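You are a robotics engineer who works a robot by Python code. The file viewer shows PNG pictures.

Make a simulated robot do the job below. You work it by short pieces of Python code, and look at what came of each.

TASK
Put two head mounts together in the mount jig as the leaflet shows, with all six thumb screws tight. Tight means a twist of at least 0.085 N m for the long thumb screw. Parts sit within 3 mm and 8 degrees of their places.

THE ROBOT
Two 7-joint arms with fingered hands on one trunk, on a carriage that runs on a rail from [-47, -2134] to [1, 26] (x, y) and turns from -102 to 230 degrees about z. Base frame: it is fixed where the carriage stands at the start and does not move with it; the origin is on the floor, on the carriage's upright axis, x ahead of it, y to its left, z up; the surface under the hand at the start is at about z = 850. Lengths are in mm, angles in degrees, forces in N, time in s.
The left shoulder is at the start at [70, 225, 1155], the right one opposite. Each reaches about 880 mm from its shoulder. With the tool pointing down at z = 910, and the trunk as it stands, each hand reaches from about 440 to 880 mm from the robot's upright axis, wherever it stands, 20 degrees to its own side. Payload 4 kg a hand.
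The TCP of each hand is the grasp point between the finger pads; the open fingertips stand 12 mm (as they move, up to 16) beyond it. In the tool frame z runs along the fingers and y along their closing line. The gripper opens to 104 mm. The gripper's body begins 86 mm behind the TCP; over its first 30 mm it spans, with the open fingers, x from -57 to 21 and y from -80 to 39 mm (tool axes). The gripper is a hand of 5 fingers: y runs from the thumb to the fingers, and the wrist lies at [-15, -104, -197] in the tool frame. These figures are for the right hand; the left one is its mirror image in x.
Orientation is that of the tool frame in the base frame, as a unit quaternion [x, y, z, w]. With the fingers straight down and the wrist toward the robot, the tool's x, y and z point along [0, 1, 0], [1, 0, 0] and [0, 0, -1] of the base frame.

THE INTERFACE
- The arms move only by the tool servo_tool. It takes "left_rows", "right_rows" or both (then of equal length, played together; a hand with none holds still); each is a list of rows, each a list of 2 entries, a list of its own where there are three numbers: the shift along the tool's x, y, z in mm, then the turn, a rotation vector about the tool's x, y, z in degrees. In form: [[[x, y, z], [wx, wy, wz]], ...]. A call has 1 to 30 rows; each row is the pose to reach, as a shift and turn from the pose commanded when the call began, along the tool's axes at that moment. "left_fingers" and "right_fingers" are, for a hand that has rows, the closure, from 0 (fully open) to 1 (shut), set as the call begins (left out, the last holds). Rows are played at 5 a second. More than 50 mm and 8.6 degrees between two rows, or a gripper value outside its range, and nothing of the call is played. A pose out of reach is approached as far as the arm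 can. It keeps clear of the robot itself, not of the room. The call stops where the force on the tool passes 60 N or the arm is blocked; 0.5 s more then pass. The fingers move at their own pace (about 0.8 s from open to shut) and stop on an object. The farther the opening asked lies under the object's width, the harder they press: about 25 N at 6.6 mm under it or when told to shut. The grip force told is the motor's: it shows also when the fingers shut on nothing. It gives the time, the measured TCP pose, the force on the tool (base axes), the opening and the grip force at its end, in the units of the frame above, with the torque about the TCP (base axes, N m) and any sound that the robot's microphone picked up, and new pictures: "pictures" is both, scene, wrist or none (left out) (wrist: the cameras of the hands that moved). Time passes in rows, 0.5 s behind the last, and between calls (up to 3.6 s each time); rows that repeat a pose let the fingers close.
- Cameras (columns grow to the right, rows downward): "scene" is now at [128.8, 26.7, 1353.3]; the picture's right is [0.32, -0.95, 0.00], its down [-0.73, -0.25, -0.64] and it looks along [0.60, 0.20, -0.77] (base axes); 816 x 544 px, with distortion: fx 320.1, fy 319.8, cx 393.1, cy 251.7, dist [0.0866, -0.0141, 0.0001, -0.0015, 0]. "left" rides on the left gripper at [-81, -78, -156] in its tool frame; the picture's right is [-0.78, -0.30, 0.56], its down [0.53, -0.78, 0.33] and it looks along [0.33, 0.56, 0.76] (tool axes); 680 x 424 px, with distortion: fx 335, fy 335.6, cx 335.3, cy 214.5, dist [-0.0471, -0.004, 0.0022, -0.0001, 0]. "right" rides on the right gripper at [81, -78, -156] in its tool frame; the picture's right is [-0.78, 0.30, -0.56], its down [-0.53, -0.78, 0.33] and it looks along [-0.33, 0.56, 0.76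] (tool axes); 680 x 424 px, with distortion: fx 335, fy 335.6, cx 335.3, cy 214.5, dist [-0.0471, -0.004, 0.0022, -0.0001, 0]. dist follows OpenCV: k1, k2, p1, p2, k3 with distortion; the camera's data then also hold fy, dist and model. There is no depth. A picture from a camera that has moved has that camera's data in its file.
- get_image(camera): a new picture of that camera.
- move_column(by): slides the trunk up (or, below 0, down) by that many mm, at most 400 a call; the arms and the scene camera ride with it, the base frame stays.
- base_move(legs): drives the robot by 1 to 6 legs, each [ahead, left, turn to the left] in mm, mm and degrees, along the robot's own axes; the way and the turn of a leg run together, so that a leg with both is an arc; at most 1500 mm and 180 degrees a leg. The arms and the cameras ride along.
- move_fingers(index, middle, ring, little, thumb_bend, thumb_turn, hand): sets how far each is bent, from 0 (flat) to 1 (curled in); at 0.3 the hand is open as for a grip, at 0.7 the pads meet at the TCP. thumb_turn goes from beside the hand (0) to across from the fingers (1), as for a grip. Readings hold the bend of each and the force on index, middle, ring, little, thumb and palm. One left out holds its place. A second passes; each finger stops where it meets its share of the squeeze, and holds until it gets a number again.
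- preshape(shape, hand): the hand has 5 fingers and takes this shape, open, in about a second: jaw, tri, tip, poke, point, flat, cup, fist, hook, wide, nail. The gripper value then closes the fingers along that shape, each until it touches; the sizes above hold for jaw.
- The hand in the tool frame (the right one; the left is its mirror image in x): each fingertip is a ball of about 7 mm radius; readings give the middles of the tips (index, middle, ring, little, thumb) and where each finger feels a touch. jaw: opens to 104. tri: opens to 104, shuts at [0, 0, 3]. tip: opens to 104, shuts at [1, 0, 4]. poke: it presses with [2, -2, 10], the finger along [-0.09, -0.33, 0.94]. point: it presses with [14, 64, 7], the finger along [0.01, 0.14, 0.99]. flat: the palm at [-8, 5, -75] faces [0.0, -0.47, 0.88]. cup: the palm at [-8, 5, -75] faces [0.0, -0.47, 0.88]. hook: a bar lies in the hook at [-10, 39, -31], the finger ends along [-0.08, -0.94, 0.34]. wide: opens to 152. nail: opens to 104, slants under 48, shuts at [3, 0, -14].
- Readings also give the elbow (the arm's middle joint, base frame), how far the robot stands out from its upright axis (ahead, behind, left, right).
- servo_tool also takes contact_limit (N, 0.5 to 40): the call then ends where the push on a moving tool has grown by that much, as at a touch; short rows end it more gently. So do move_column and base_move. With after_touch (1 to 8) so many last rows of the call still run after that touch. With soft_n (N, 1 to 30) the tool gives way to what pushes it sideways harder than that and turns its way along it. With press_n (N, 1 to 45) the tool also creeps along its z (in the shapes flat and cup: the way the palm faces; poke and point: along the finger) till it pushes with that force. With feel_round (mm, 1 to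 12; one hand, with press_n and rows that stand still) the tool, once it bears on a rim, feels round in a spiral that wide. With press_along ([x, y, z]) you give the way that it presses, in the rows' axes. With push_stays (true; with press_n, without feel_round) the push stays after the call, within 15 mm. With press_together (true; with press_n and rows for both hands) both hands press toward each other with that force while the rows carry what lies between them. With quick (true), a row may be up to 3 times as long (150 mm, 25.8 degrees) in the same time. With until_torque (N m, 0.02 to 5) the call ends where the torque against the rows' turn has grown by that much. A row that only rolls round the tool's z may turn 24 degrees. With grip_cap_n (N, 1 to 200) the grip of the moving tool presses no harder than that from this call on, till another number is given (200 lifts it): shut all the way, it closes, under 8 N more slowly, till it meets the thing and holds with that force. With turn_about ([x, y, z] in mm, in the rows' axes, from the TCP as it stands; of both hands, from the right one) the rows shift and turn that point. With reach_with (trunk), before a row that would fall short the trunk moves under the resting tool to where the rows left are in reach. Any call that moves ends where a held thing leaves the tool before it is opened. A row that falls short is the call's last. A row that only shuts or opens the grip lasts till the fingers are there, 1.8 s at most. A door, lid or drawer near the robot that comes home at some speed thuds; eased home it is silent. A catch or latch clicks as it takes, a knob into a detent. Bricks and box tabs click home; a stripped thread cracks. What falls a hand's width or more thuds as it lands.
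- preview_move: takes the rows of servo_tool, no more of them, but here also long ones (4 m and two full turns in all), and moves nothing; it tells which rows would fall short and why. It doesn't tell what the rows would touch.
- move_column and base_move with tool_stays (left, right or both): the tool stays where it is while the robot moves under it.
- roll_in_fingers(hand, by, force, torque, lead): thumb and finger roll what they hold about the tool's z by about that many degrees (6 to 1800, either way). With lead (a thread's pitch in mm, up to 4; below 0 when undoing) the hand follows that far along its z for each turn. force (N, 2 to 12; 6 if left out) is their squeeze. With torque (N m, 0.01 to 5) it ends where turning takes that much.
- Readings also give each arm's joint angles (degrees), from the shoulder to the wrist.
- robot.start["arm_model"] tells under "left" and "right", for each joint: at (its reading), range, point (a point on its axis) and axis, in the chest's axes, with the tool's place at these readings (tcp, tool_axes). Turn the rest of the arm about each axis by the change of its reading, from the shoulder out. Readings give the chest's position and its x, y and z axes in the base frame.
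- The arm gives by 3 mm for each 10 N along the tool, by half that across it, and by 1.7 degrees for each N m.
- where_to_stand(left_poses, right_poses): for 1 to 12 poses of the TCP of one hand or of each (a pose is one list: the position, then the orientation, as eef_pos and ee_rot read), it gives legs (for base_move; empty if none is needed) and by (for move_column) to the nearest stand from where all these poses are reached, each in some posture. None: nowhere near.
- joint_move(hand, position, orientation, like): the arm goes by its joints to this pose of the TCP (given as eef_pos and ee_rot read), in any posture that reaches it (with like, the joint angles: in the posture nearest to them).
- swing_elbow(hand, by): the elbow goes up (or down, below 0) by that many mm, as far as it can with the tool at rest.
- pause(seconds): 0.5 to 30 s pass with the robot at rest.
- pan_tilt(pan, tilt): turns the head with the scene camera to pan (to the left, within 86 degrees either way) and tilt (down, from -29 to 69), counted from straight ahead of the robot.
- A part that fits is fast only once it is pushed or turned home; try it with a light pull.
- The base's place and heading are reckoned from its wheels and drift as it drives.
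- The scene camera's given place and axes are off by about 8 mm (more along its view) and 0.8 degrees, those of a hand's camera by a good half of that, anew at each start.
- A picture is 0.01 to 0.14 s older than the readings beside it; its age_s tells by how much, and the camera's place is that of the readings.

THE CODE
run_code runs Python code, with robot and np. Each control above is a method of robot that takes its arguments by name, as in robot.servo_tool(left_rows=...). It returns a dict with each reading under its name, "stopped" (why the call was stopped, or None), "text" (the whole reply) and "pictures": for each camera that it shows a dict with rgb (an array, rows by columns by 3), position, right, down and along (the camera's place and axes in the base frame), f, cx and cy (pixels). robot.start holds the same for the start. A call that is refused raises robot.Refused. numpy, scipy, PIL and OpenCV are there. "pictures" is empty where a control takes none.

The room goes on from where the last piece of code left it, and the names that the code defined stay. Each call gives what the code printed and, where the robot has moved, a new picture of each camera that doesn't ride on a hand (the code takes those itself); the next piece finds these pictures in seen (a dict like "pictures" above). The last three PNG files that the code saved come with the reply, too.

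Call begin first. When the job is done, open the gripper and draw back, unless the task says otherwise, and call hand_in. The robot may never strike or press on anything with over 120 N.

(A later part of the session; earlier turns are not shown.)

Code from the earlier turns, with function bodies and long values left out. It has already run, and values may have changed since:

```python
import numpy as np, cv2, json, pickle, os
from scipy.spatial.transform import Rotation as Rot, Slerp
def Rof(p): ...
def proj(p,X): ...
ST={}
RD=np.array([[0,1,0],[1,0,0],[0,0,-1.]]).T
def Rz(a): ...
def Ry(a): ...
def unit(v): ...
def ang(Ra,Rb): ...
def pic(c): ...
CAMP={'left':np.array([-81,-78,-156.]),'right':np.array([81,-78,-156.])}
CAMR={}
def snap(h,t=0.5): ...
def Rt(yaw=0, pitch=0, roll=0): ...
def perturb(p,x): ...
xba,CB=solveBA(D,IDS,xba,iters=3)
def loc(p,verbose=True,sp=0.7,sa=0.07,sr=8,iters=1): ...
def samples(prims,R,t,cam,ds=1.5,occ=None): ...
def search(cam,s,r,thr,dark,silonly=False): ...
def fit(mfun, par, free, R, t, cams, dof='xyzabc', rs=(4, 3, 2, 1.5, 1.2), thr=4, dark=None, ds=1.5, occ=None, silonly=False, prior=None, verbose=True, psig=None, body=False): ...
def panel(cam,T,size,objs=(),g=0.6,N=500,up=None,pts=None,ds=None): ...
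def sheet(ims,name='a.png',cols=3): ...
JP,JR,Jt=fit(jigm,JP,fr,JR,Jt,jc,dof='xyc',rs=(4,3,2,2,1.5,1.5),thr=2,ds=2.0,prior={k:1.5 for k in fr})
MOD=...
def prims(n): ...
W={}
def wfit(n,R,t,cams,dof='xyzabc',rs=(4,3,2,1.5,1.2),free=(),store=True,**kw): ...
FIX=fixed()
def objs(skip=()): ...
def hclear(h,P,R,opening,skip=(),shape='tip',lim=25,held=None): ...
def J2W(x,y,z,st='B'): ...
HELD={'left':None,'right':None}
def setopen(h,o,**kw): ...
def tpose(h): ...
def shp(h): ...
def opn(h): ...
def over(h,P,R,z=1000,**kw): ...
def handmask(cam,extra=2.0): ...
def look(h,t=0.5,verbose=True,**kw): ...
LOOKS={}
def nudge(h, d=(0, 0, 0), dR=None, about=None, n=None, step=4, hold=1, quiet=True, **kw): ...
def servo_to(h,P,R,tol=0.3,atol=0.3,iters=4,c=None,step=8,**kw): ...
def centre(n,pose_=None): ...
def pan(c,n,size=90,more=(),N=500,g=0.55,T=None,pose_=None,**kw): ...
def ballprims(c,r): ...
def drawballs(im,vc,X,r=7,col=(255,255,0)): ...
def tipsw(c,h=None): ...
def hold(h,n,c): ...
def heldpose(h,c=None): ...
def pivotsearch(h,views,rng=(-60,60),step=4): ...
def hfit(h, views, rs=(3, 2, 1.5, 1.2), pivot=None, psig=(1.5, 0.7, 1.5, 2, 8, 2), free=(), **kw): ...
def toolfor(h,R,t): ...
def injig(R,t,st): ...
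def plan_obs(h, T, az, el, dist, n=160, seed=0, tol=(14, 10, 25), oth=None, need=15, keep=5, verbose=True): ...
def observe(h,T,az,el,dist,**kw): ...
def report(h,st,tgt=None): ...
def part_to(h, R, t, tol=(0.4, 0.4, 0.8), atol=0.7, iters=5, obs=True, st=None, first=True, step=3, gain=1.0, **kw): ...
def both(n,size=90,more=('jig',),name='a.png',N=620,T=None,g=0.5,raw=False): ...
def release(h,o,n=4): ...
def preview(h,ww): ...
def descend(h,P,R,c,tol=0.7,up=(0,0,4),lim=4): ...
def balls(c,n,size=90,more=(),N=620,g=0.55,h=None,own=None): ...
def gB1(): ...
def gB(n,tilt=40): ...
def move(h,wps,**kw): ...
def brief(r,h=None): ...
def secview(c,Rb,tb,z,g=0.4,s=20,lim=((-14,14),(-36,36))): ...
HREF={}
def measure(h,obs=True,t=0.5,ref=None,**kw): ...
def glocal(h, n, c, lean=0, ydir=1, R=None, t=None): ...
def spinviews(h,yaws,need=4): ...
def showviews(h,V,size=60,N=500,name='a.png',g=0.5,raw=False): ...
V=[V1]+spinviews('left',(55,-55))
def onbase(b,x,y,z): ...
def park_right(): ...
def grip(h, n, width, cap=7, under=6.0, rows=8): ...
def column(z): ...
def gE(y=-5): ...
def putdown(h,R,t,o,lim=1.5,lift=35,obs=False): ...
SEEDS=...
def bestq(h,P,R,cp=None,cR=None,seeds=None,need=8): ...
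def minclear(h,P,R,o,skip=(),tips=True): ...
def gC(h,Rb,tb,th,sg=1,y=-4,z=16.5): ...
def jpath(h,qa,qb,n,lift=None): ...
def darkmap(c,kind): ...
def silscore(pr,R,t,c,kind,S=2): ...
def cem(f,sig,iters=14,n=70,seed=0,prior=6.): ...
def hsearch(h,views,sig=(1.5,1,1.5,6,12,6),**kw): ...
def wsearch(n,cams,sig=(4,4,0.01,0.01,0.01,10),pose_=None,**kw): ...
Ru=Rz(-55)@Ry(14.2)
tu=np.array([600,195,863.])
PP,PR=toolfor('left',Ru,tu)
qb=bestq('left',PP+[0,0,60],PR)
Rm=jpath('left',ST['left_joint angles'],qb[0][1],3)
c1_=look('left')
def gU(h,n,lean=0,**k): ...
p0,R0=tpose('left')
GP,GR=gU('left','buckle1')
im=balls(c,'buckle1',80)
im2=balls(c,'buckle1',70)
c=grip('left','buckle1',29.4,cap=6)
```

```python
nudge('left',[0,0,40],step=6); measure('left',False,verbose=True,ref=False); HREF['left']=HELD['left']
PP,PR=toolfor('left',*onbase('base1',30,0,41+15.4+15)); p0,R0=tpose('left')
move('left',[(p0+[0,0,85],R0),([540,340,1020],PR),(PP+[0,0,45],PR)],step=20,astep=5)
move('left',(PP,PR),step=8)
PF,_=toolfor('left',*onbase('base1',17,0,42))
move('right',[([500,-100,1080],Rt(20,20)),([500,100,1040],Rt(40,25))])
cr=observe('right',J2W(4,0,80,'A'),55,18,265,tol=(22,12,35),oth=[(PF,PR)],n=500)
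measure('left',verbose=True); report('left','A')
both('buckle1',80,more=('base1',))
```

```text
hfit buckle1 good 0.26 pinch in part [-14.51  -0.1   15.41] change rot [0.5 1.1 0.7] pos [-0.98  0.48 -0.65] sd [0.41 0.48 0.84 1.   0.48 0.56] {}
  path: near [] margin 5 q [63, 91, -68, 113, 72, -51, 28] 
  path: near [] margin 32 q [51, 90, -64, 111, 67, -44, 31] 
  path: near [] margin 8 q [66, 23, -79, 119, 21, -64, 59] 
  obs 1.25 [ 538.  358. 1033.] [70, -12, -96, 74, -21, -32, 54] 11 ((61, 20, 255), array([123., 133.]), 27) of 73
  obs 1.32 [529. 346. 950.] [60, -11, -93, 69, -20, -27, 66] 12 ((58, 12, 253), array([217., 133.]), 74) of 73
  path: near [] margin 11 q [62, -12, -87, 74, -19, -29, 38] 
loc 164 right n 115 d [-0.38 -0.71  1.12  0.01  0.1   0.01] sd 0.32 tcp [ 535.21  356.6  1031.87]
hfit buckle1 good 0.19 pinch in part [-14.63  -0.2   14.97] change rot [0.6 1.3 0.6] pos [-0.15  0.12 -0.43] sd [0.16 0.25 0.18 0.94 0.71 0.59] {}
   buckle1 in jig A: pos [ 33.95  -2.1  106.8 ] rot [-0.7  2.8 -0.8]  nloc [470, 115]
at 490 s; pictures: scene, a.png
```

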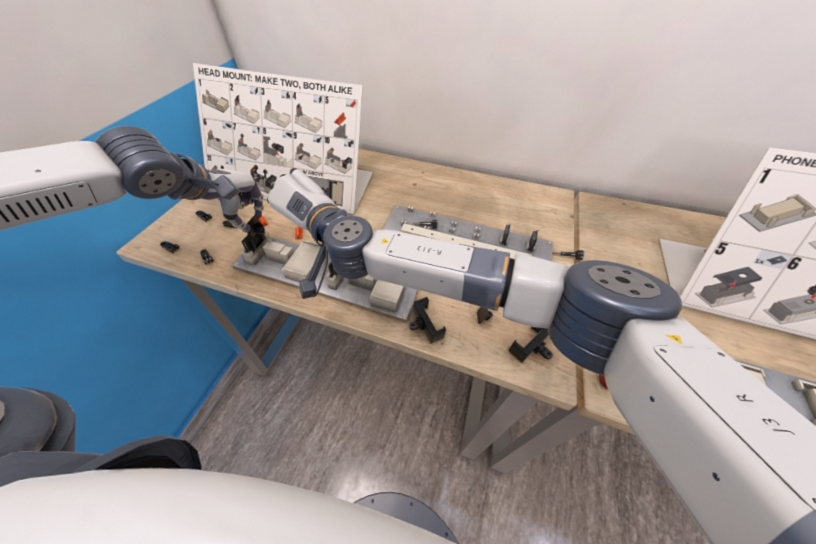

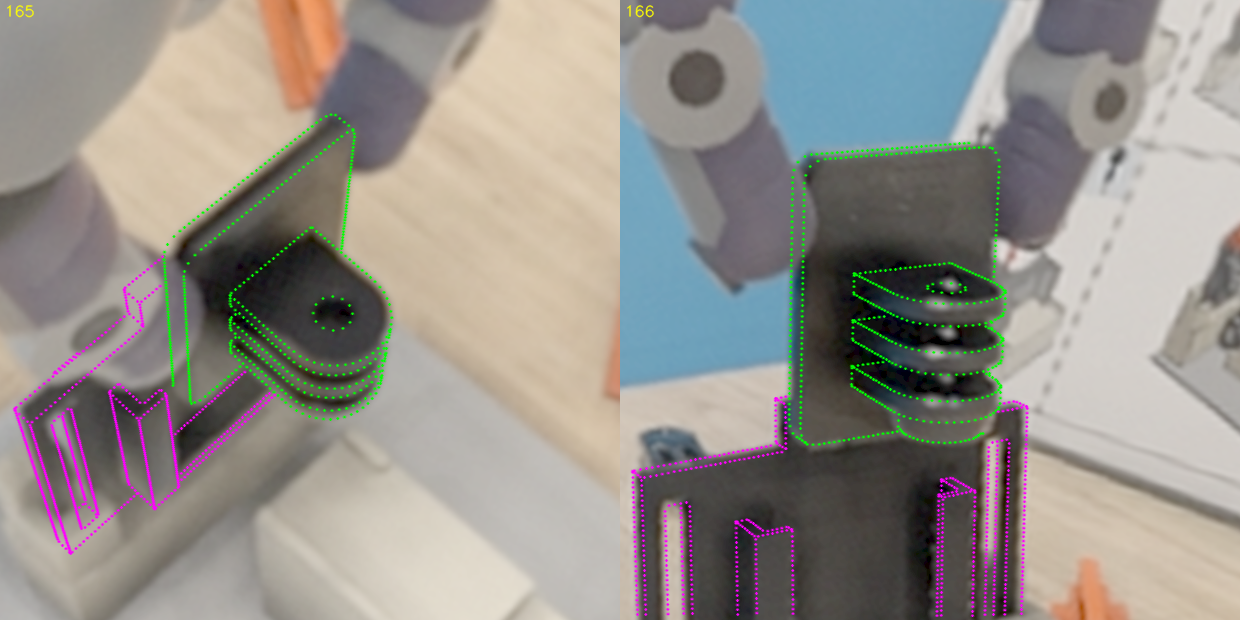

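```python
def inbase(n,b):
    Rb,tb=W[b]; R,t=W[n]; print('   %s in %s:'%(n,b),(Rb.T@(t-tb)).round(2),Rot.from_matrix(Rb.T@R).as_rotvec(degrees=True).round(1),'pinch',(HELD_pinch(n)))
def HELD_pinch(n):
    for h in HELD:
        if HELD[h] and HELD[h][0]==n: _,R,t=HELD[h]; return (R.T@([0,0,3.3]-t)).round(2)
def refit_base(b,cams,held=None):
    occ=[(prims(held),*W[held])] if held else None
    wfit(b,*W[b],cams,rs=(2,1.5,1.2),psig=[0.4,0.4,0.1,0.7,0.7,0.7],occ=occ)
refit_base('base1',[measure.c,measure.co],'buckle1'); print(injig(*W['base1'],'A'))
part_to('left',*onbase('base1',20,0,61),tol=(0.8,0.8,1.5),atol=1,first=False,iters=2,contact_limit=2.5); inbase('buckle1','base1')
ok=part_to('left',*onbase('base1',17.3,0,58.5),tol=(0.4,0.6,1.0),atol=1,first=False,iters=4,contact_limit=2.5,step=1.5); inbase('buckle1','base1')
both('buckle1',70,more=('base1',))
```

```text
base1 fit n=924 good=0.18 rms=0.20 t=[495.26 469.42 886.17] eul=[ -0.2   1.2 -91. ] sd=[0.2  0.3  0.09 0.42 0.27 0.24]
(array([ 0.92, -0.26, 35.62]), array([-0.2 ,  1.15,  0.26]))
   part err (jig axes) [-11.81   2.15 -10.59] 1.99
   part err (jig axes) [-0.31 -2.03  1.12] 0.4
   part err (jig axes) [-0.14  0.25 -1.07] 0.81
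   buckle1 in base1: [20.12 -0.26 62.07] [-0.3  0.4  0.6] pinch [-14.54  -0.27  15.01]
   part err (jig axes) [-2.89  0.23 -3.52] 0.81
   part err (jig axes) [-0.09  0.24  0.75] 0.9
   buckle1 in base1: [17.4  -0.23 57.75] [-0.7 -0.5  0.4] pinch [-14.55  -0.19  15.1 ]
at 495 s; pictures: scene, a.png
```

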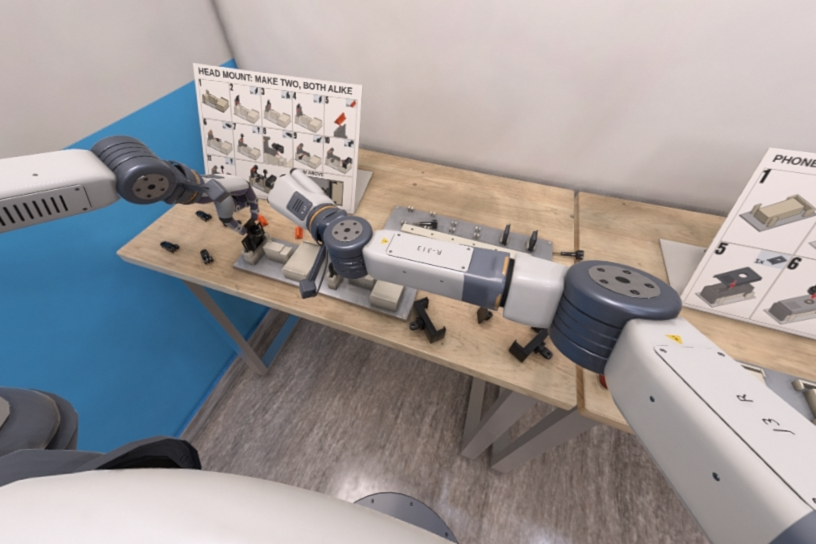

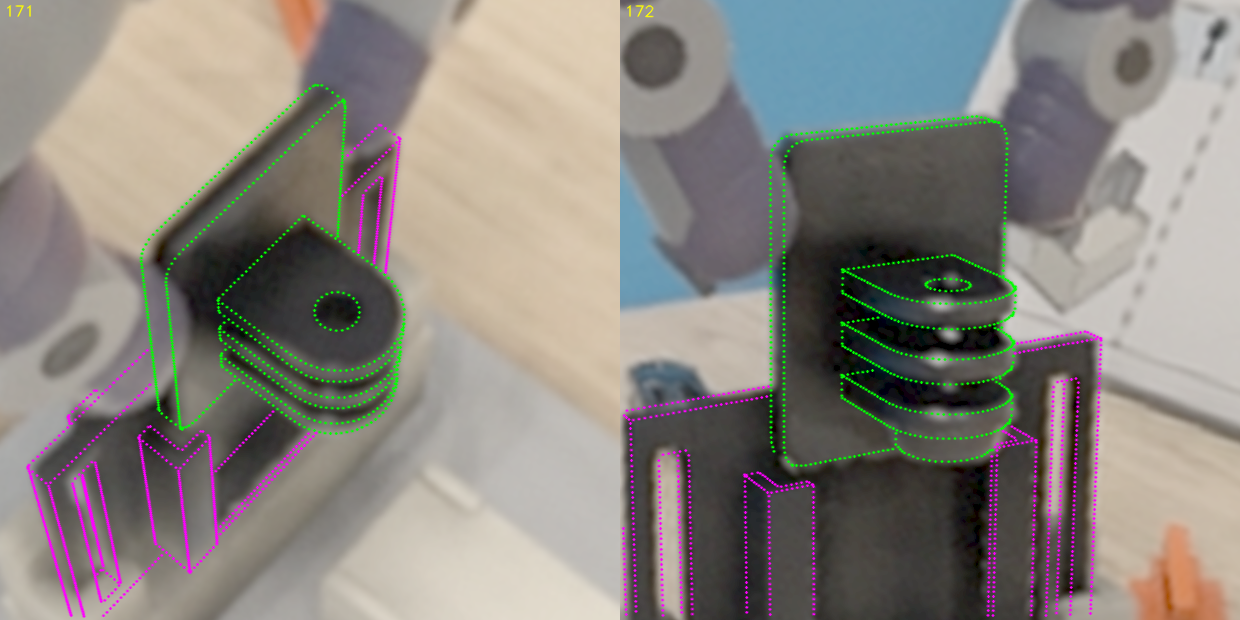

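```python
dz=W['base1'][0][:,2]
r=nudge('left',-dz*7,step=1.2,contact_limit=2.5,quiet=False,hold=2); measure('left'); inbase('buckle1','base1')
if not r['stopped']:
    r=nudge('left',-dz*7,step=1.2,contact_limit=2.5,quiet=False,hold=2); measure('left'); inbase('buckle1','base1')
print(hclear('left',measure.c['tp'],measure.c['tR'],27,skip=('buckle1',))[:3])
both('buckle1',70,more=('base1',),raw=True,N=520)
```

```text
t=496.3 stop=None | left p=[493.8, 466.0, 954.9] F=[0.2, -0.7, 0.1] T=[-0.01, 0.01, -0.02] open=27.6 grip=6.3 ff=[5.6, 0.0, 0.1, 0.0, 5.4, 0.1]
   mean F [0.49, -0.13, 0.08]
   buckle1 in base1: [16.77 -1.34 50.55] [-0.8 -0.1  0.7] pinch [-14.56  -0.45  15.01]
t=498.6 stop=None | left p=[494.0, 465.9, 948.6] F=[0.8, -0.3, 0.2] T=[0.02, -0.03, 0.01] open=27.6 grip=6.6 ff=[5.9, 0.0, 0.1, 0.0, 5.1, 0.0]
   mean F [0.18, 0.13, -0.24]
   buckle1 in base1: [17.19 -1.25 44.31] [-0.7  1.8  1. ] pinch [-14.45  -0.49  14.87]
[(2.3, 'index', 'base1'), (2.3, 'thumb', 'base1'), (16.5, 'index2', 'base1')]
at 499 s; pictures: scene, a.png
```

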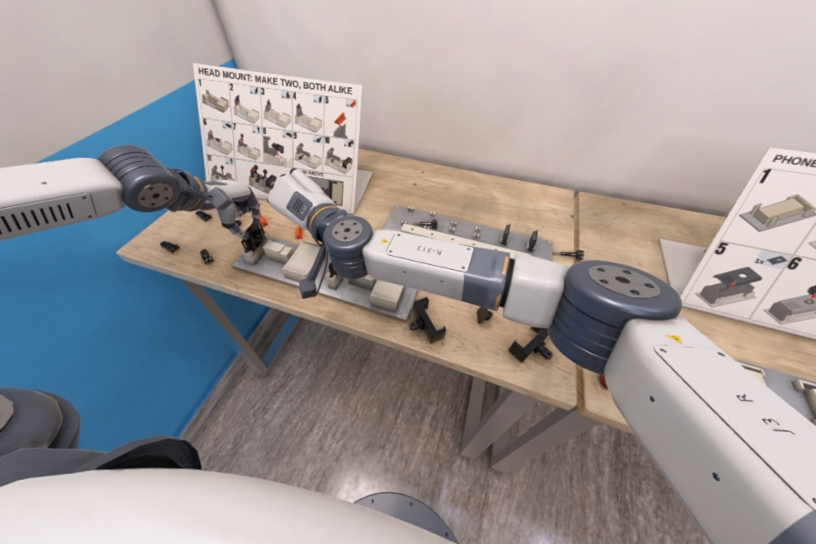

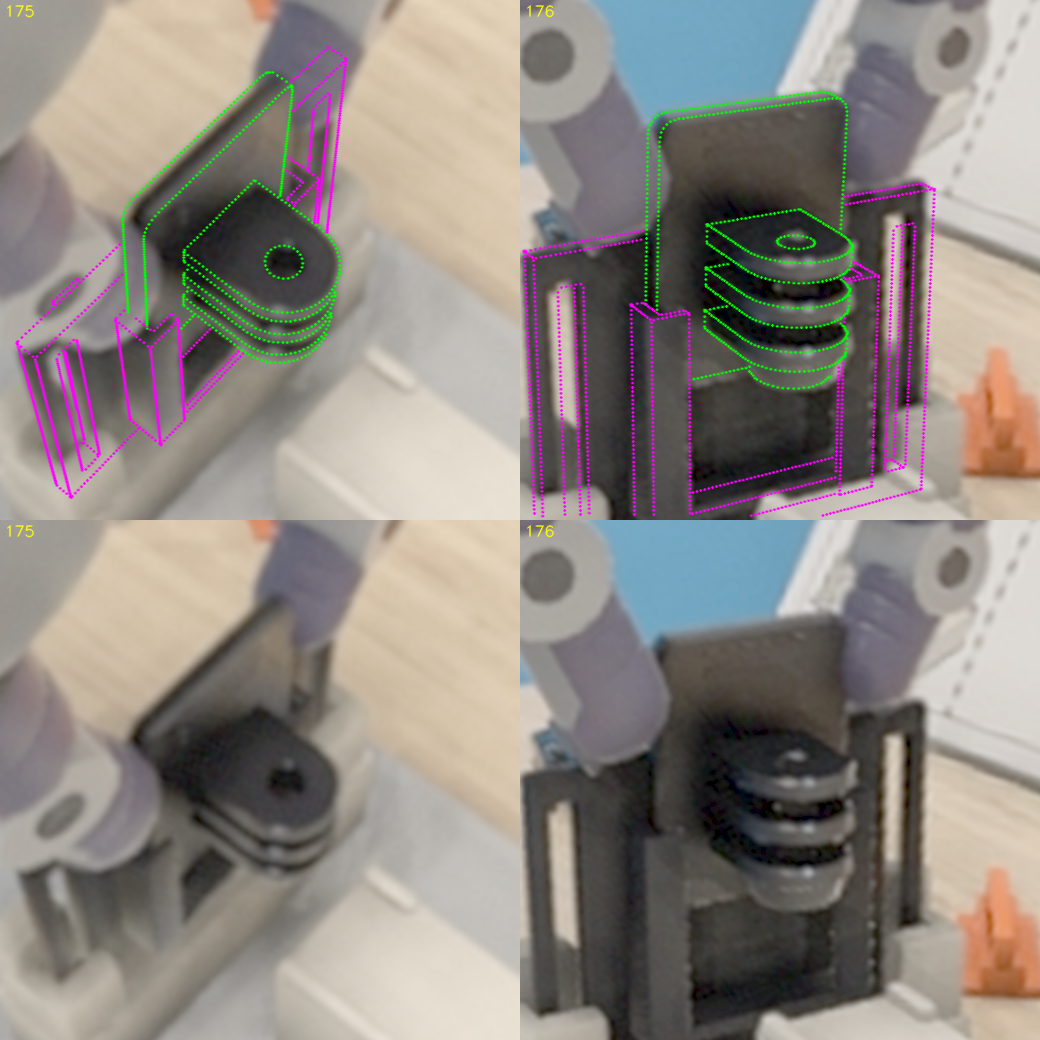

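```python
r=nudge('left',JR@[0,1.0,-1.3],step=1,contact_limit=2.5,quiet=False,hold=2)
release('left',42,4)
nudge('left',[0,0,25],step=6)
cl=look('left'); cr=look('right',0); refit_base('base1',[cl,cr],'buckle1'); print(injig(*W['base1'],'A'))
def slidefit(n,b,x,zs,cams):
    # find how far down the rails the part sits, by its edges
    best_=None; Rb,tb=W[b]; f,P=MOD[n.rstrip('0123456789')]
    for z in zs:
        Q,R,t=fit(f,P,[],Rb,tb+Rb@[x,0,z],cams,rs=(2.5,1.5),thr=2,dark=None,verbose=False,psig=[0.4,0.4,1.5,0.7,1,0.7],occ=[(prims(b),Rb,tb)],ds=2)
        if best_ is None or fit.score>best_[0]: best_=(fit.score,R,t)
    W[n]=best_[1:]; print('score',round(best_[0],2)); inbase(n,b)
slidefit('buckle1','base1',17,np.arange(24,46,2.),[cl,cr])
measure.c,measure.co=cl,cr; both('buckle1',70,more=('base1',),raw=True,N=520)
```

```text
t=500.1 stop=None | left p=[494.4, 465.4, 947.5] F=[-0.1, -0.3, 2.4] T=[0.0, 0.06, 0.0] open=27.6 grip=6.0 ff=[5.5, 0.0, 0.0, 0.1, 7.6, 0.1]
   mean F [-0.31, -0.1, 2.29]
t=502.1 stop=None | left p=[494.4, 466.4, 947.1] F=[0.6, 0.8, -0.1] T=[-0.01, 0.02, 0.03] open=42.4 grip=0.1 ff=[0.0, 0.0, 0.0, 0.0, 0.6, 0.0]
   mean F [-0.06, -0.12, 1.14]
loc 177 left n 547 d [-0.8   0.11  0.13  0.02 -0.    0.03] sd 0.11 tcp [494.9  465.42 971.83]
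loc 178 right n 115 d [-0.34 -0.63  1.12  0.02  0.1   0.02] sd 0.3 tcp [ 535.55  356.75 1031.69]
base1 fit n=994 good=0.22 rms=0.17 t=[495.51 469.5  886.2 ] eul=[ -0.4   1.  -91.1] sd=[0.18 0.27 0.09 0.31 0.25 0.18]
(array([ 0.83, -0.  , 35.66]), array([-0.37,  0.95,  0.14]))
score 0.5
   buckle1 in base1: [17.12  0.46 25.64] [-0.2  0.4 -0.4] pinch None
at 504 s; pictures: scene, a.png
```

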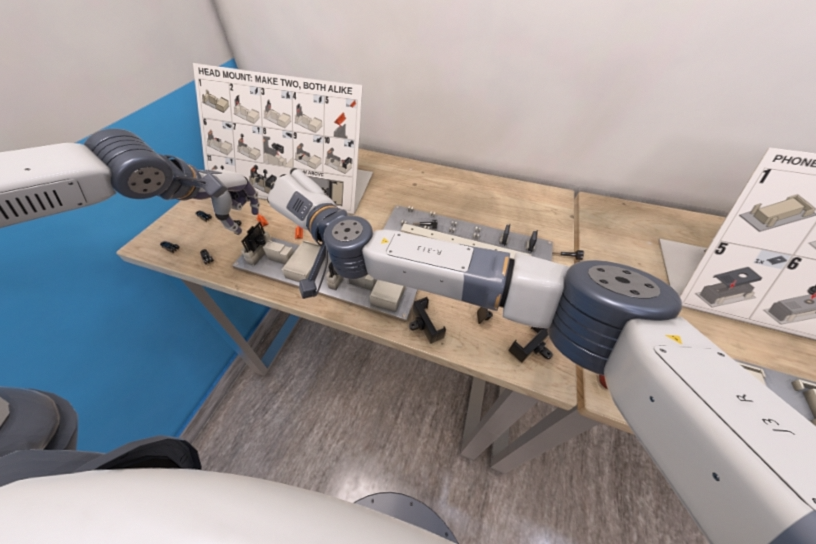

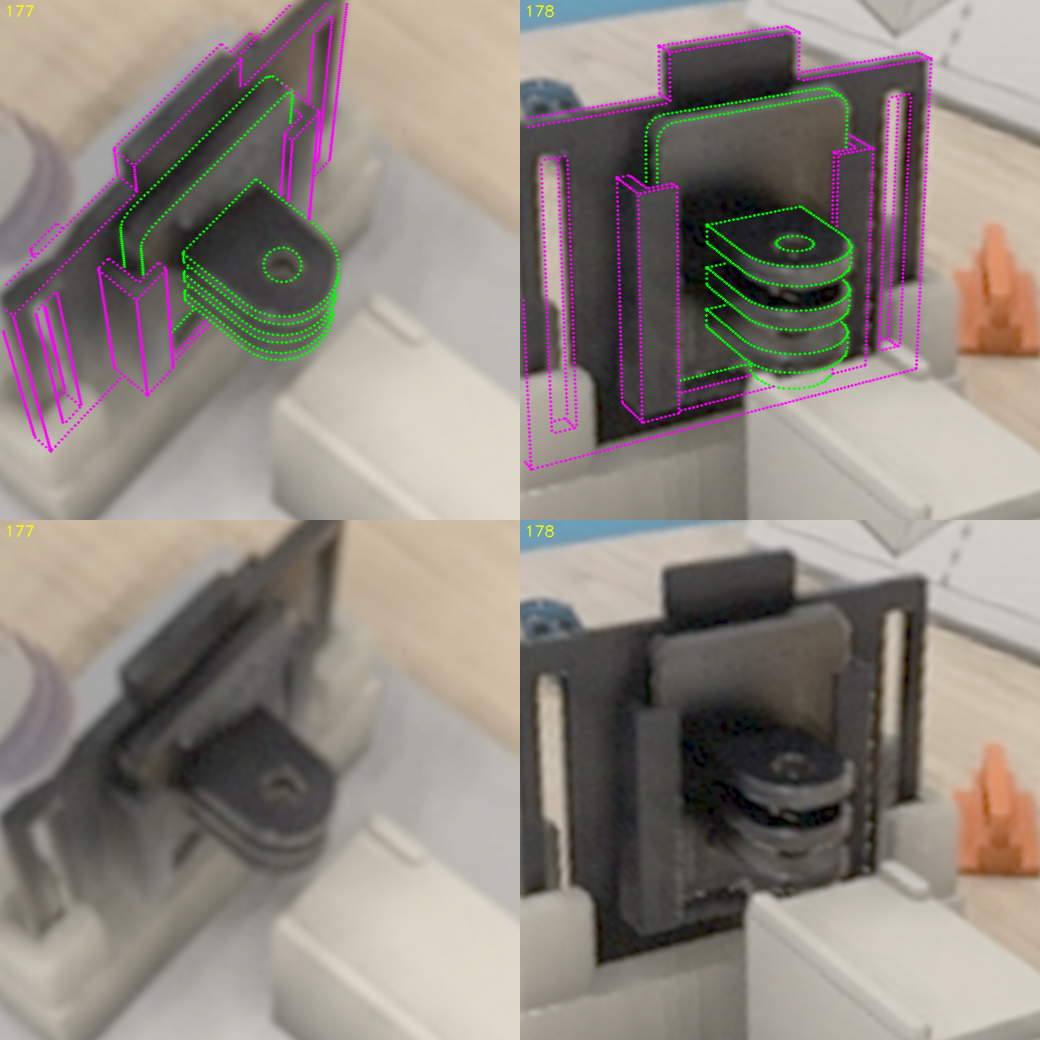

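```python
def stand(hd,z,xy=None):
    xy=ST['robot x, y, heading'][:2] if xy is None else xy
    return np.array([xy[0]-3.7,xy[1]-1.7,z]),Rz(hd)
def gD(h,n,lean=0,**k): return glocal(h,n,(-0.9,0,32),lean,**k)
tests={'bu pick':gU('right','buckle2'),'bu B':gU('right','buckle2',R=JR,t=J2W(17.3,0,78)),'pad1':gD('right','pad1'),'pad2':gD('right','pad2'),'pad B':gD('right','pad1',R=JR,t=J2W(-2,0,60)),'pad A':gD('right','pad1',R=JR,t=J2W(-2,0,60,'A'))}
for hd in (0,20,30,40,50):
    for z in (1240,):
        cp,cR=stand(hd,z); print(hd,z)
        for k,(P,R) in tests.items(): print('   ',k,[o for o in bestq('right',P,R,cp,cR,seeds=SEEDS['right'][:4]) if o[1][5]<0][:1])
testsL={'bu pick':gU('left','buckle2'),'pad1':gD('left','pad1'),'pad2':gD('left','pad2')}
for hd,y in ((0,0),(-20,0),(-35,0),(0,-250)):
    cp,cR=stand(hd,1240,(3.7,y+1.7)); print('left',hd,y)
    for k,(P,R) in testsL.items(): print('   ',k,[o for o in bestq('left',P,R,cp,cR,seeds=SEEDS['left'][:4]) if o[1][5]<0][:1])
```

```text
0 1240
    bu pick [(29, [42, 38, -65, 115, 31, -64, 61])]
    bu B []
    pad1 [(37, [79, 14, -97, 63, 49, -59, 64])]
    pad2 [(47, [79, 24, -98, 71, 48, -56, 64])]
    pad B []
    pad A []
20 1240
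    bu pick [(15, [29, 65, -57, 129, 25, -59, 79])]
    bu B [(23, [84, 0, -99, 85, 50, -92, 110])]
    pad1 [(50, [78, 47, -97, 87, 44, -63, 77])]
    pad2 [(49, [78, 56, -98, 92, 43, -59, 74])]
    pad B [(22, [84, -1, -99, 83, 49, -92, 109])]
    pad A []
30 1240
    bu pick [(9, [20, 81, -57, 135, 18, -52, 96])]
    bu B [(20, [85, 13, -101, 95, 51, -95, 116])]
    pad1 [(48, [76, 63, -97, 96, 43, -64, 80])]
    pad2 [(44, [43, 69, -56, 100, 37, -66, 67])]
    pad B [(20, [85, 12, -100, 94, 51, -95, 116])]
    pad A []
40 1240
    bu pick [(5, [21, 97, -70, 139, 2, -46, 120])]
    bu B [(18, [87, 26, -102, 105, 52, -97, 122])]
    pad1 [(41, [39, 77, -56, 103, 38, -67, 77])]
    pad2 [(38, [33, 87, -56, 106, 39, -56, 79])]
    pad B [(18, [86, 25, -102, 103, 52, -97, 122])]
    pad A [(13, [81, -10, -94, 44, 49, -88, 100])]
50 1240
    bu pick [(3, [35, 109, -96, 141, -13, -44, 137])]
    bu B [(15, [86, 40, -103, 114, 52, -100, 127])]
    pad1 [(36, [29, 95, -59, 108, 41, -55, 90])]
    pad2 [(35, [28, 104, -68, 109, 37, -44, 95])]
    pad B [(15, [86, 39, -102, 112, 52, -100, 127])]
    pad A [(24, [84, 8, -98, 62, 53, -91, 109])]
left 0 0
    bu pick [(16, [80, -1, -108, 90, 49, -99, 106])]
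    pad1 [(21, [77, -2, -94, 48, 51, -55, 63])]
    pad2 [(10, [69, -13, -75, 36, 33, -59, 58])]
left -20 0
    bu pick [(13, [83, 22, -111, 108, 52, -102, 120])]
    pad1 [(51, [78, 32, -96, 77, 46, -62, 80])]
    pad2 [(46, [78, 23, -95, 71, 44, -64, 83])]
left -35 0
    bu pick [(9, [81, 42, -111, 120, 51, -106, 127])]
    pad1 [(51, [76, 56, -95, 93, 43, -64, 87])]
    pad2 [(47, [76, 47, -95, 88, 41, -68, 91])]
left 0 -250
    bu pick [(24, [78, 42, -106, 118, 34, -91, 94])]
    pad1 [(55, [64, 32, -71, 70, 47, -56, 42])]
    pad2 [(49, [63, 26, -70, 72, 39, -60, 50])]
at 504 s; pictures: none, as the robot has not moved
```

```python
ims=[]
for co,c in V+[(LOOKS[172],LOOKS[171]),(LOOKS[60],LOOKS[61]),(LOOKS[103],LOOKS[102])]:
    tp=np.array(c['st']['left_fingertips'])[[0,4]]; tp[:,0]=0; tp[:,2]=[3.7,2.7]; X=c['tp']+tp@c['tR'].T; w=np.linalg.norm(X[0]-X[1])
    im=panel(co,X.mean(0),max(50,w+22),g=0.7,N=520); drawballs(im,panel.vc,X,[7,7.5]); ims.append(im); print((c['tR'].T@unit(X.mean(0)-co['position'])).round(2))
sheet(ims,'a.png',3)
```

```text
[0.53 0.79 0.31]
[-0.34  0.94  0.07]
[ 0.91 -0.05  0.41]
[0.85 0.48 0.21]
[ 0.66  0.7  -0.28]
[ 0.76  0.53 -0.37]
at 504 s; pictures: a.png
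```

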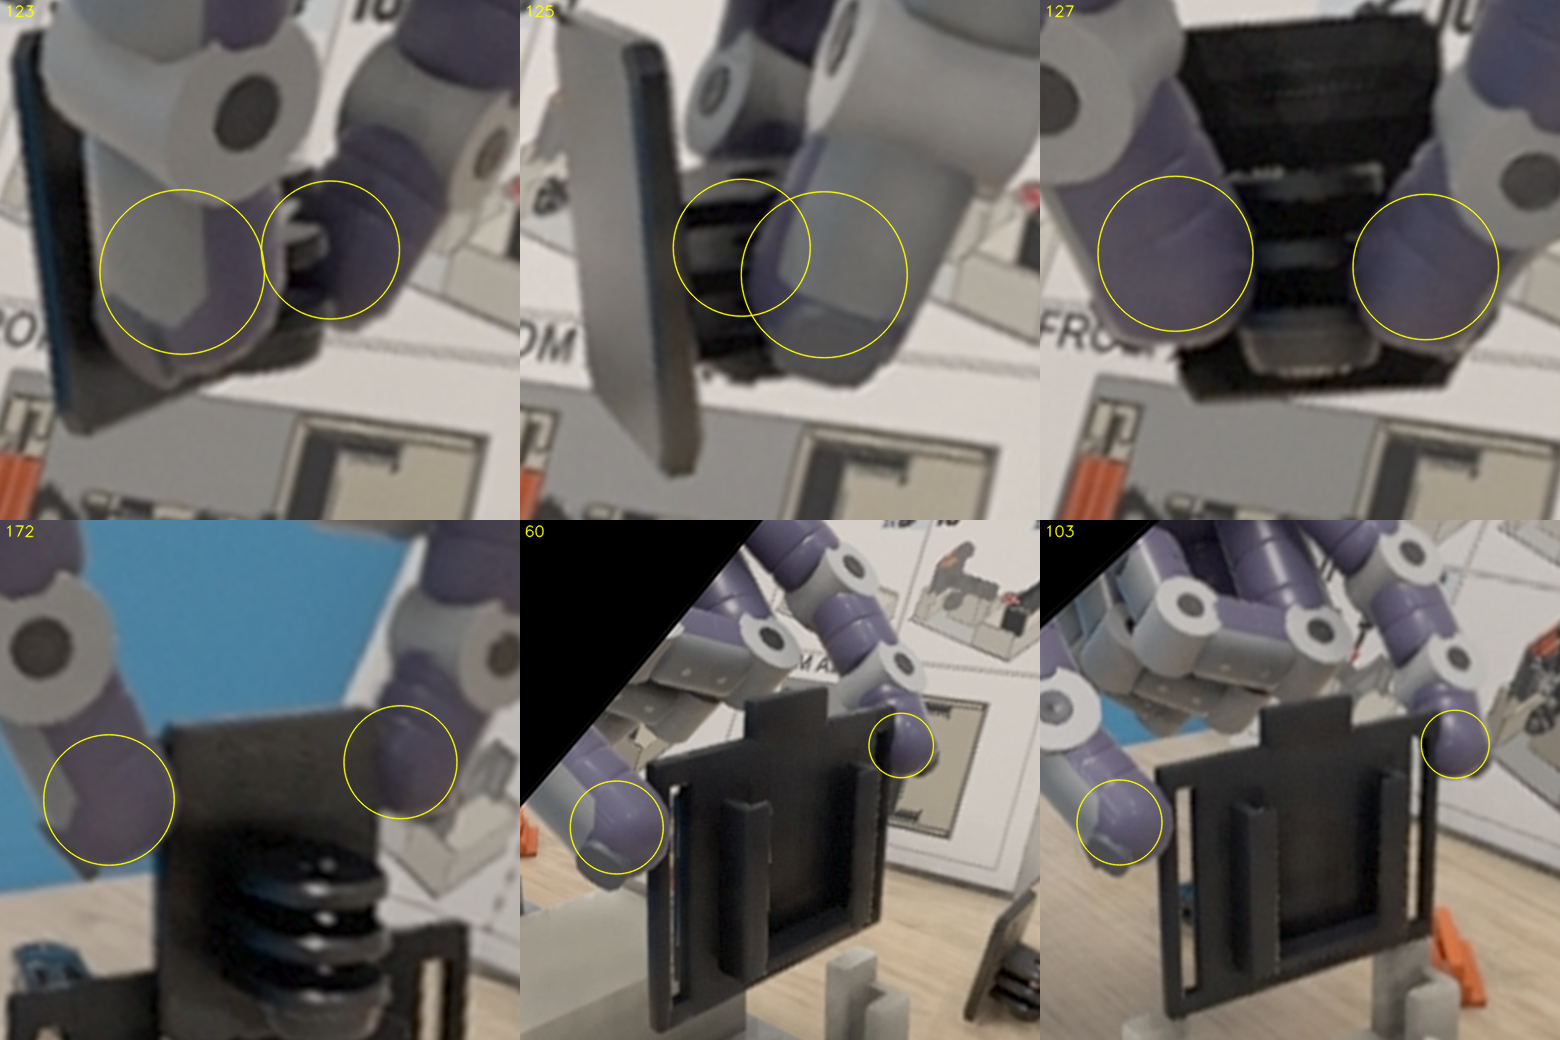

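```python
PINCH={'left':np.array([-0.6,-0.3,3.7]),'right':np.array([0.,-0.3,3.4])}
def grasp(h,c,ydir,zdir):
    z=unit(zdir); y=unit(ydir); z=unit(z-y*(z@y)); R=np.array([np.cross(y,z),y,z]).T
    return np.array(c,float)-R@PINCH[h],R
src=open('lib10.py').read(); i=src.index('def hand_spheres'); j=src.index('def pdist')
hs=src[i:j].replace("ti=m((0,14.5,3.6),(0,41.3,3.6)); tt=m((0,-15,2.7),(0,-42,2.7))","ti=m((-0.5,14.5,4.1),(-0.5,41.3,4.1)); tt=m((-0.6,-15.2,3.3),(-0.6,-42.2,3.3))").replace("(tt,ip,7.5,9.3,'thumb'),","(tt,ip,7.9,9.3,'thumb'),(tt+[-3,-3,6.3],tt+[3,-3,6.3],2.5,2.5,'thumb'),")
open('lib10b.py','w').write(hs); exec(hs)
def park_right():
    p0,R0=tpose('right'); move('right',[(p0+[-25,-90,25],R0),([500,-60,1090],Rt(20,20)),([500,-400,1150],Rt(-10,10))])
nudge('left',[0,10,40],step=10)
park_right()
GP,GR=gU('left','buckle2',-7); print(hclear('left',GP,GR,39)[:5]); setopen('left',39); p0,R0=tpose('left')
move('left',[([540,300,1030],RD),([530,50,1000],GR),(GP+[0,0,80],GR),(GP+[0,0,30],GR)],step=25); print(ST['left_joint angles'])
c=look('left'); wfit('buckle2',*W['buckle2'],[c,CB[18],CB[29],LOOKS[45]],rs=(2,1.5,1.2))
sheet([balls(c,'buckle2',80)],'a.png',1)
```

```text
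path: near [] margin 7 q [75, 87, -59, 124, 64, -72, 49] 
[(4.5, 'thumb', 'buckle2'), (5.2, 'index', 'buckle2'), (15.3, 'index2', 'buckle2'), (17.7, 'thumb2', 'buckle2'), (20.9, 'mid', 'buckle2')]
  path: near [] margin 19 q [86, 3, -108, 98, 51, -94, 112] 
[75.6, 4.9, -97.6, 97.5, 41.3, -101.8, 104.0]
loc 179 left n 490 d [ 0.54  1.75  0.66 -0.04 -0.07 -0.05] sd 0.11 tcp [491.83 -45.69 917.57]
buckle2 fit n=883 good=0.36 rms=0.18 t=[495.91 -50.41 863.09] eul=[  0.   14.7 -75.2] sd=[0.06 0.05 0.08 0.19 0.28 0.23]
at 520 s; pictures: scene, a.png
```

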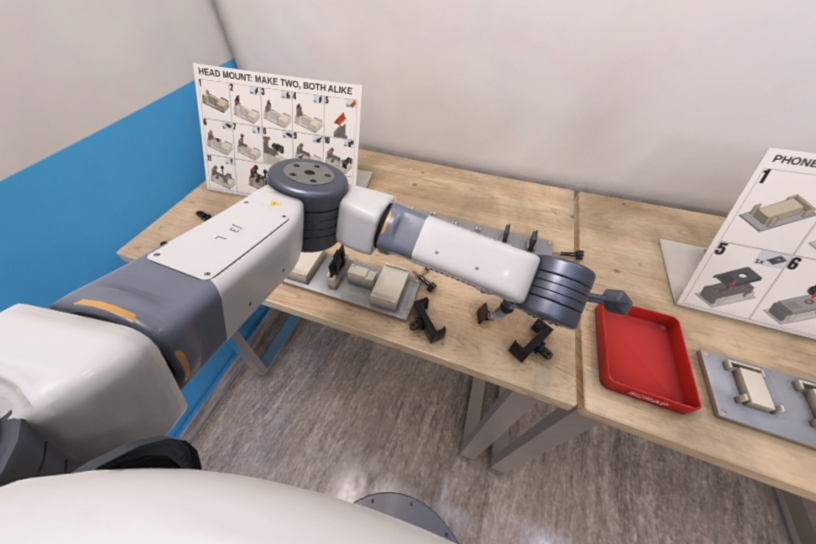

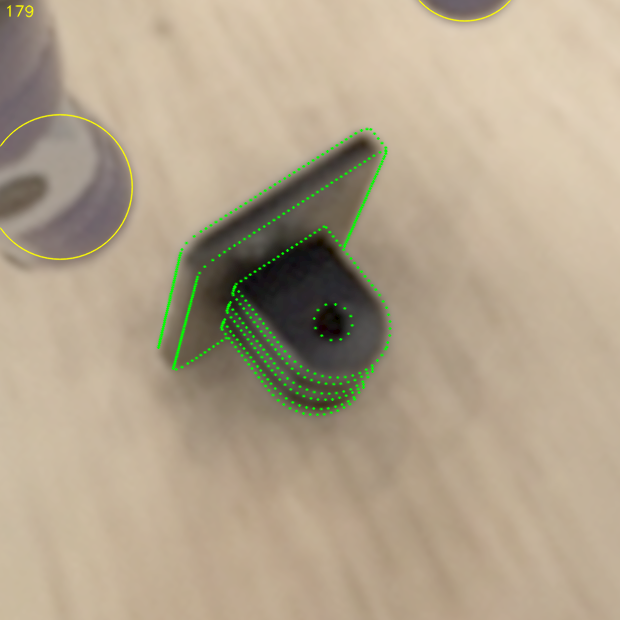

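```python
GP,GR=glocal('left','buckle2',(-13.0,0,17),-7)
c=descend('left',GP,GR,c,tol=0.6)
c=grip('left','buckle2',29.4,cap=6)
nudge('left',[0,0,40],step=6); measure('left',False,verbose=True,ref=False); HREF['left']=HELD['left']
PP,PR=toolfor('left',*onbase('base2',30,0,41+15.4+15)); p0,R0=tpose('left')
move('left',[(p0+[10,10,70],R0),([520,150,1010],PR),(PP+[0,0,45],PR)],step=20,astep=5)
move('left',(PP,PR),step=8)
PF,_=toolfor('left',*onbase('base2',17,0,42))
move('right',[([500,-150,1080],Rt(20,20))])
cr=observe('right',J2W(4,0,80,'B'),50,20,210,tol=(15,10,25),oth=[(PF,PR)],n=300)
measure('left',verbose=True); report('left','B')
both('buckle2',80,more=('base2',))
```

```text
servo 180 n 419 err [-0.54 -2.54 -4.29] 0.19
   servo 181 n 412 err [ 0.04  0.25 -0.03] 0.16
t=525.7 stop=None | left p=[493.8, -42.0, 886.1] F=[0.6, -0.6, -0.1] T=[0.01, 0.03, 0.03] open=28.1 grip=6.3 ff=[5.1, 0.1, 0.0, 0.0, 5.0, 0.0]
   mean F [0.19, -0.02, 0.15]
   tips [0.1, 18.5, 3.8] [0.0, -22.0, 2.0] ['left_touch: [[0.0, 13.4, 4.1], -, -, -, [0.5, -15.3, 1.5]]']
hfit buckle2 good 0.26 pinch in part [-13.26   0.29  17.54] change rot [-0.1 -0.5  0.6] pos [0.29 0.   0.15] sd [0.43 0.5  0.87 0.98 0.47 0.53] {}
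  path: near [] margin 13 q [77, 72, -80, 128, 56, -66, 63] 
  path: near [] margin 17 q [71, 71, -83, 127, 48, -61, 66] 
  path: near [] margin 7 q [60, 60, -60, 137, 36, -67, 56] 
  obs 0.92 [543. 184. 941.] [48, 13, -79, 95, -8, -32, 41] 36 ((52, 15, 202), array([217., 133.]), 37) of 57
  obs 0.97 [540. 181. 927.] [52, 13, -80, 93, 12, -32, 34] 36 ((56, 21, 207), array([230., 129.]), 42) of 57
  path: near [] margin 8 q [45, 12, -75, 95, -6, -31, 34] 
loc 184 right n 26 d [-0.58 -0.34  0.29  0.01 -0.07 -0.01] sd 0.34 tcp [542.71 181.64 946.14]
hfit buckle2 good 0.20 pinch in part [-13.34   0.3   16.9 ] change rot [0.2 1.  0.6] pos [-0.16 -0.01 -0.62] sd [0.17 0.25 0.11 0.71 0.48 0.62] {}
   buckle2 in jig B: pos [ 30.47  -1.86 107.52] rot [-0.   1.8 -1.1]  nloc [390, 26]
at 543 s; pictures: scene, a.png
```

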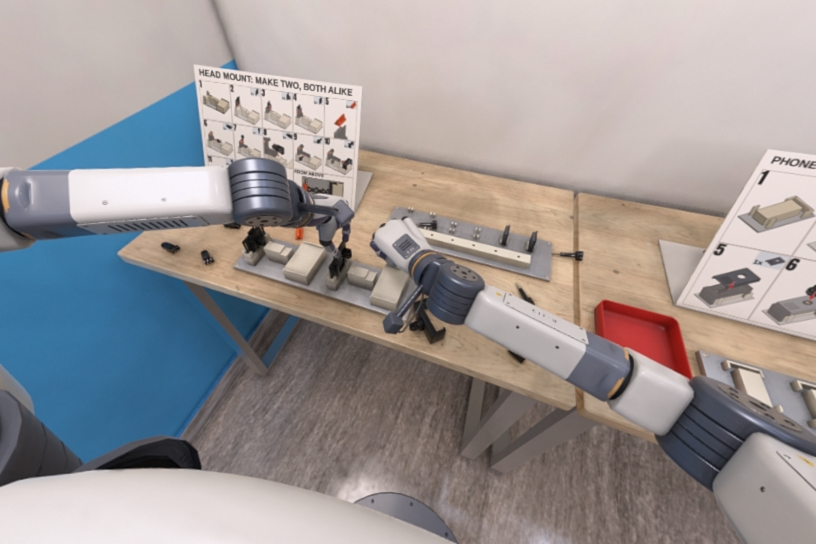

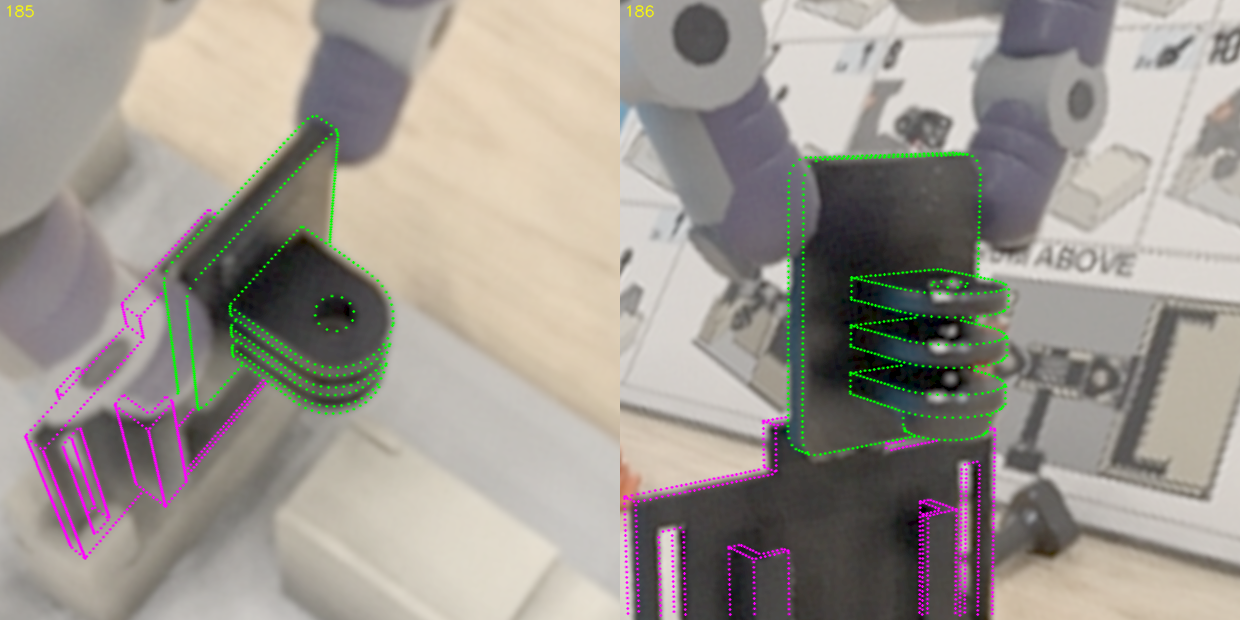

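```python
src=open('lib7.py').read(); i=src.index('def loc(')
ls=src[i:].replace("n=0; sd=np.array([sp]*3+[sa]*3)","n=0; sd=np.array([sp]*3+[sa]*3); H=np.diag(1/sd**2)").replace("q=dict(q); q['nloc']=n;","q=dict(q); q['H']=H; q['nloc']=n;")
ls+=r'''
def jigrefine(c,fix=('jig',)):
    x=np.zeros(6); q=c; occ=[o for k,o in objs().items() if k in W and np.linalg.norm(o[2]-Jt-[0,40,0])<330]; n=0
    for r in (2.5,1.5):
        Js=[];es=[];ws=[]
        for k in fix:
            pr,R,t=FIX[k]; s=samples([p for p in pr],R,t,q,3.0,occ)
            if len(s['uv'])<10: continue
            off,w=search(q,s,r,3,None); X=s['X']@R.T+t; w=w*(s['tag']!='p')
            Js.append(np.array([((proj(perturb(q,0.02*np.eye(6)[j]),X)-s['uv'])*s['n']).sum(1)/0.02 for j in range(6)]).T); es.append(off); ws.append(w)
        if not Js: return c
        J=np.concatenate(Js); e=np.concatenate(es); w0=np.concatenate(ws); dx=np.zeros(6)
        for k in range(6):
            w=w0/(1+((e-J@dx)/(0.35*r))**2)**2/0.5**2/10; H=(J.T*w)@J+c['H']; dx=np.linalg.solve(H,(J.T*w)@e-c['H']@x)
        x=x+dx; q=perturb(c,x); n=int((w0>0).sum())
    h=c['cam']; q['tR']=Rof(q)@CAMR[h].T; q['tp']=q['position']-q['tR']@CAMP[h]; q['jx']=x; q['njig']=n
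    return q
def look(h,t=0.5,verbose=True,jig=None,**kw):
    p=snap(h,t) if t else pic(h)
    c=loc(p,verbose,**kw); c['mask']=handmask(c,1.0)
    if jig or (jig is None and c['nloc']<150): c=jigrefine(c)
    LOOKS[c['id']]=c; return c
'''
open('lib7b.py','w').write(ls); exec(ls)
for i in (186,178,103,185):
    c=loc(LOOKS[i]['raw']); c['mask']=LOOKS[i]['mask']; q=jigrefine(c); print(i,q['njig'],q['jx'].round(2),(q['tp']-c['tp']).round(2))
def slide_in(n,b,x,z0,z1,side=1):
    measure('left'); refit_base(b,[measure.c,measure.co],n); print(injig(*W[b],'A' if b=='base1' else 'B'))
    part_to('left',*onbase(b,x+2.7*side,0,z0+2.5),tol=(0.8,0.8,1.5),atol=1,first=False,iters=2,contact_limit=2.5); inbase(n,b)
    ok=part_to('left',*onbase(b,x,0,z0),tol=(0.4,0.6,1.0),atol=1.2,first=False,iters=4,contact_limit=2.5,step=1.5); inbase(n,b)
    if not ok: return False
    for z in ((z0+z1)/2,z1):
        r=nudge('left',onbase(b,x,0,z)[1]-W[n][1],step=1.2,contact_limit=2.5,quiet=False,hold=2); measure('left'); inbase(n,b)
        if r['stopped']: return False
    return True
ok=slide_in('buckle2','base2',17.3,58.5,43.5)
both('buckle2',70,more=('base2',),raw=True,N=500)
```

```text
loc 186 right n 26 d [-0.73 -0.3   0.29  0.01 -0.05  0.  ] sd 0.34 tcp [542.7  181.62 946.02]
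186 690 [-0.18  0.22 -0.09  0.03  0.04  0.  ] [-0.03 -0.09 -0.1 ]
loc 178 right n 115 d [-0.34 -0.63  1.12  0.02  0.1   0.02] sd 0.3 tcp [ 535.55  356.75 1031.69]
178 302 [-0.07  0.03 -0.03  0.01  0.01 -0.  ] [-0.02 -0.02 -0.04]
loc 103 right n 296 d [ 0.3  -0.55 -0.32 -0.02  0.09  0.01] sd 0.21 tcp [521.09 310.09 960.85]
103 537 [-0.07 -0.09 -0.04 -0.01  0.01 -0.01] [-0.05  0.04  0.03]
loc 185 left n 390 d [-0.85  0.53  0.35 -0.02 -0.04  0.1 ] sd 0.18 tcp [489.42 253.15 978.66]
185 612 [ 0.01  0.05  0.06  0.01 -0.   -0.  ] [ 0.02  0.02 -0.07]
base2 fit n=948 good=0.23 rms=0.20 t=[491.83 269.99 886.51] eul=[  0.4   0.3 -91.2] sd=[0.17 0.19 0.09 0.26 0.24 0.19]
(array([ 0.46,  0.74, 35.96]), array([0.37, 0.28, 0.07]))
   part err (jig axes) [ -9.68   2.12 -10.53] 2.1
   part err (jig axes) [ 0.31 -1.29 -0.48] 0.76
   part err (jig axes) [-0.01  1.06  0.12] 0.31
   buckle2 in base2: [20.01 -1.06 60.89] [-0.  -0.2  0.2] pinch [-13.58   0.35  16.69]
   part err (jig axes) [-2.72  1.07 -2.37] 0.31
   part err (jig axes) [ 0.28 -1.14 -1.03] 0.7
   part err (jig axes) [-0.08  0.34  0.17] 0.39
   buckle2 in base2: [17.38 -0.34 58.34] [0.2 0.3 0.2] pinch [-13.54   0.59  16.67]
t=551.3 stop=None | left p=[492.3, 265.5, 955.1] F=[0.5, -0.4, -0.6] T=[0.02, 0.02, -0.04] open=28.1 grip=5.5 ff=[5.1, 0.0, 0.0, 0.0, 5.0, 0.0]
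   mean F [-0.33, -0.03, -0.02]
   buckle2 in base2: [18.48  0.2  49.87] [ 0.9 -0.2  0. ] pinch [-13.59   0.68  16.65]
t=553.6 stop=None | left p=[491.4, 268.1, 950.4] F=[0.1, -0.1, 0.7] T=[-0.02, 0.01, 0.0] open=28.1 grip=5.9 ff=[5.0, 0.1, 0.0, 0.1, 5.0, 0.0]
   mean F [0.21, 0.2, 0.1]
   buckle2 in base2: [16.37 -0.84 44.01] [ 0.9 -0.  -0.4] pinch [-13.51   0.56  16.78]
at 554 s; pictures: scene, a.png
```

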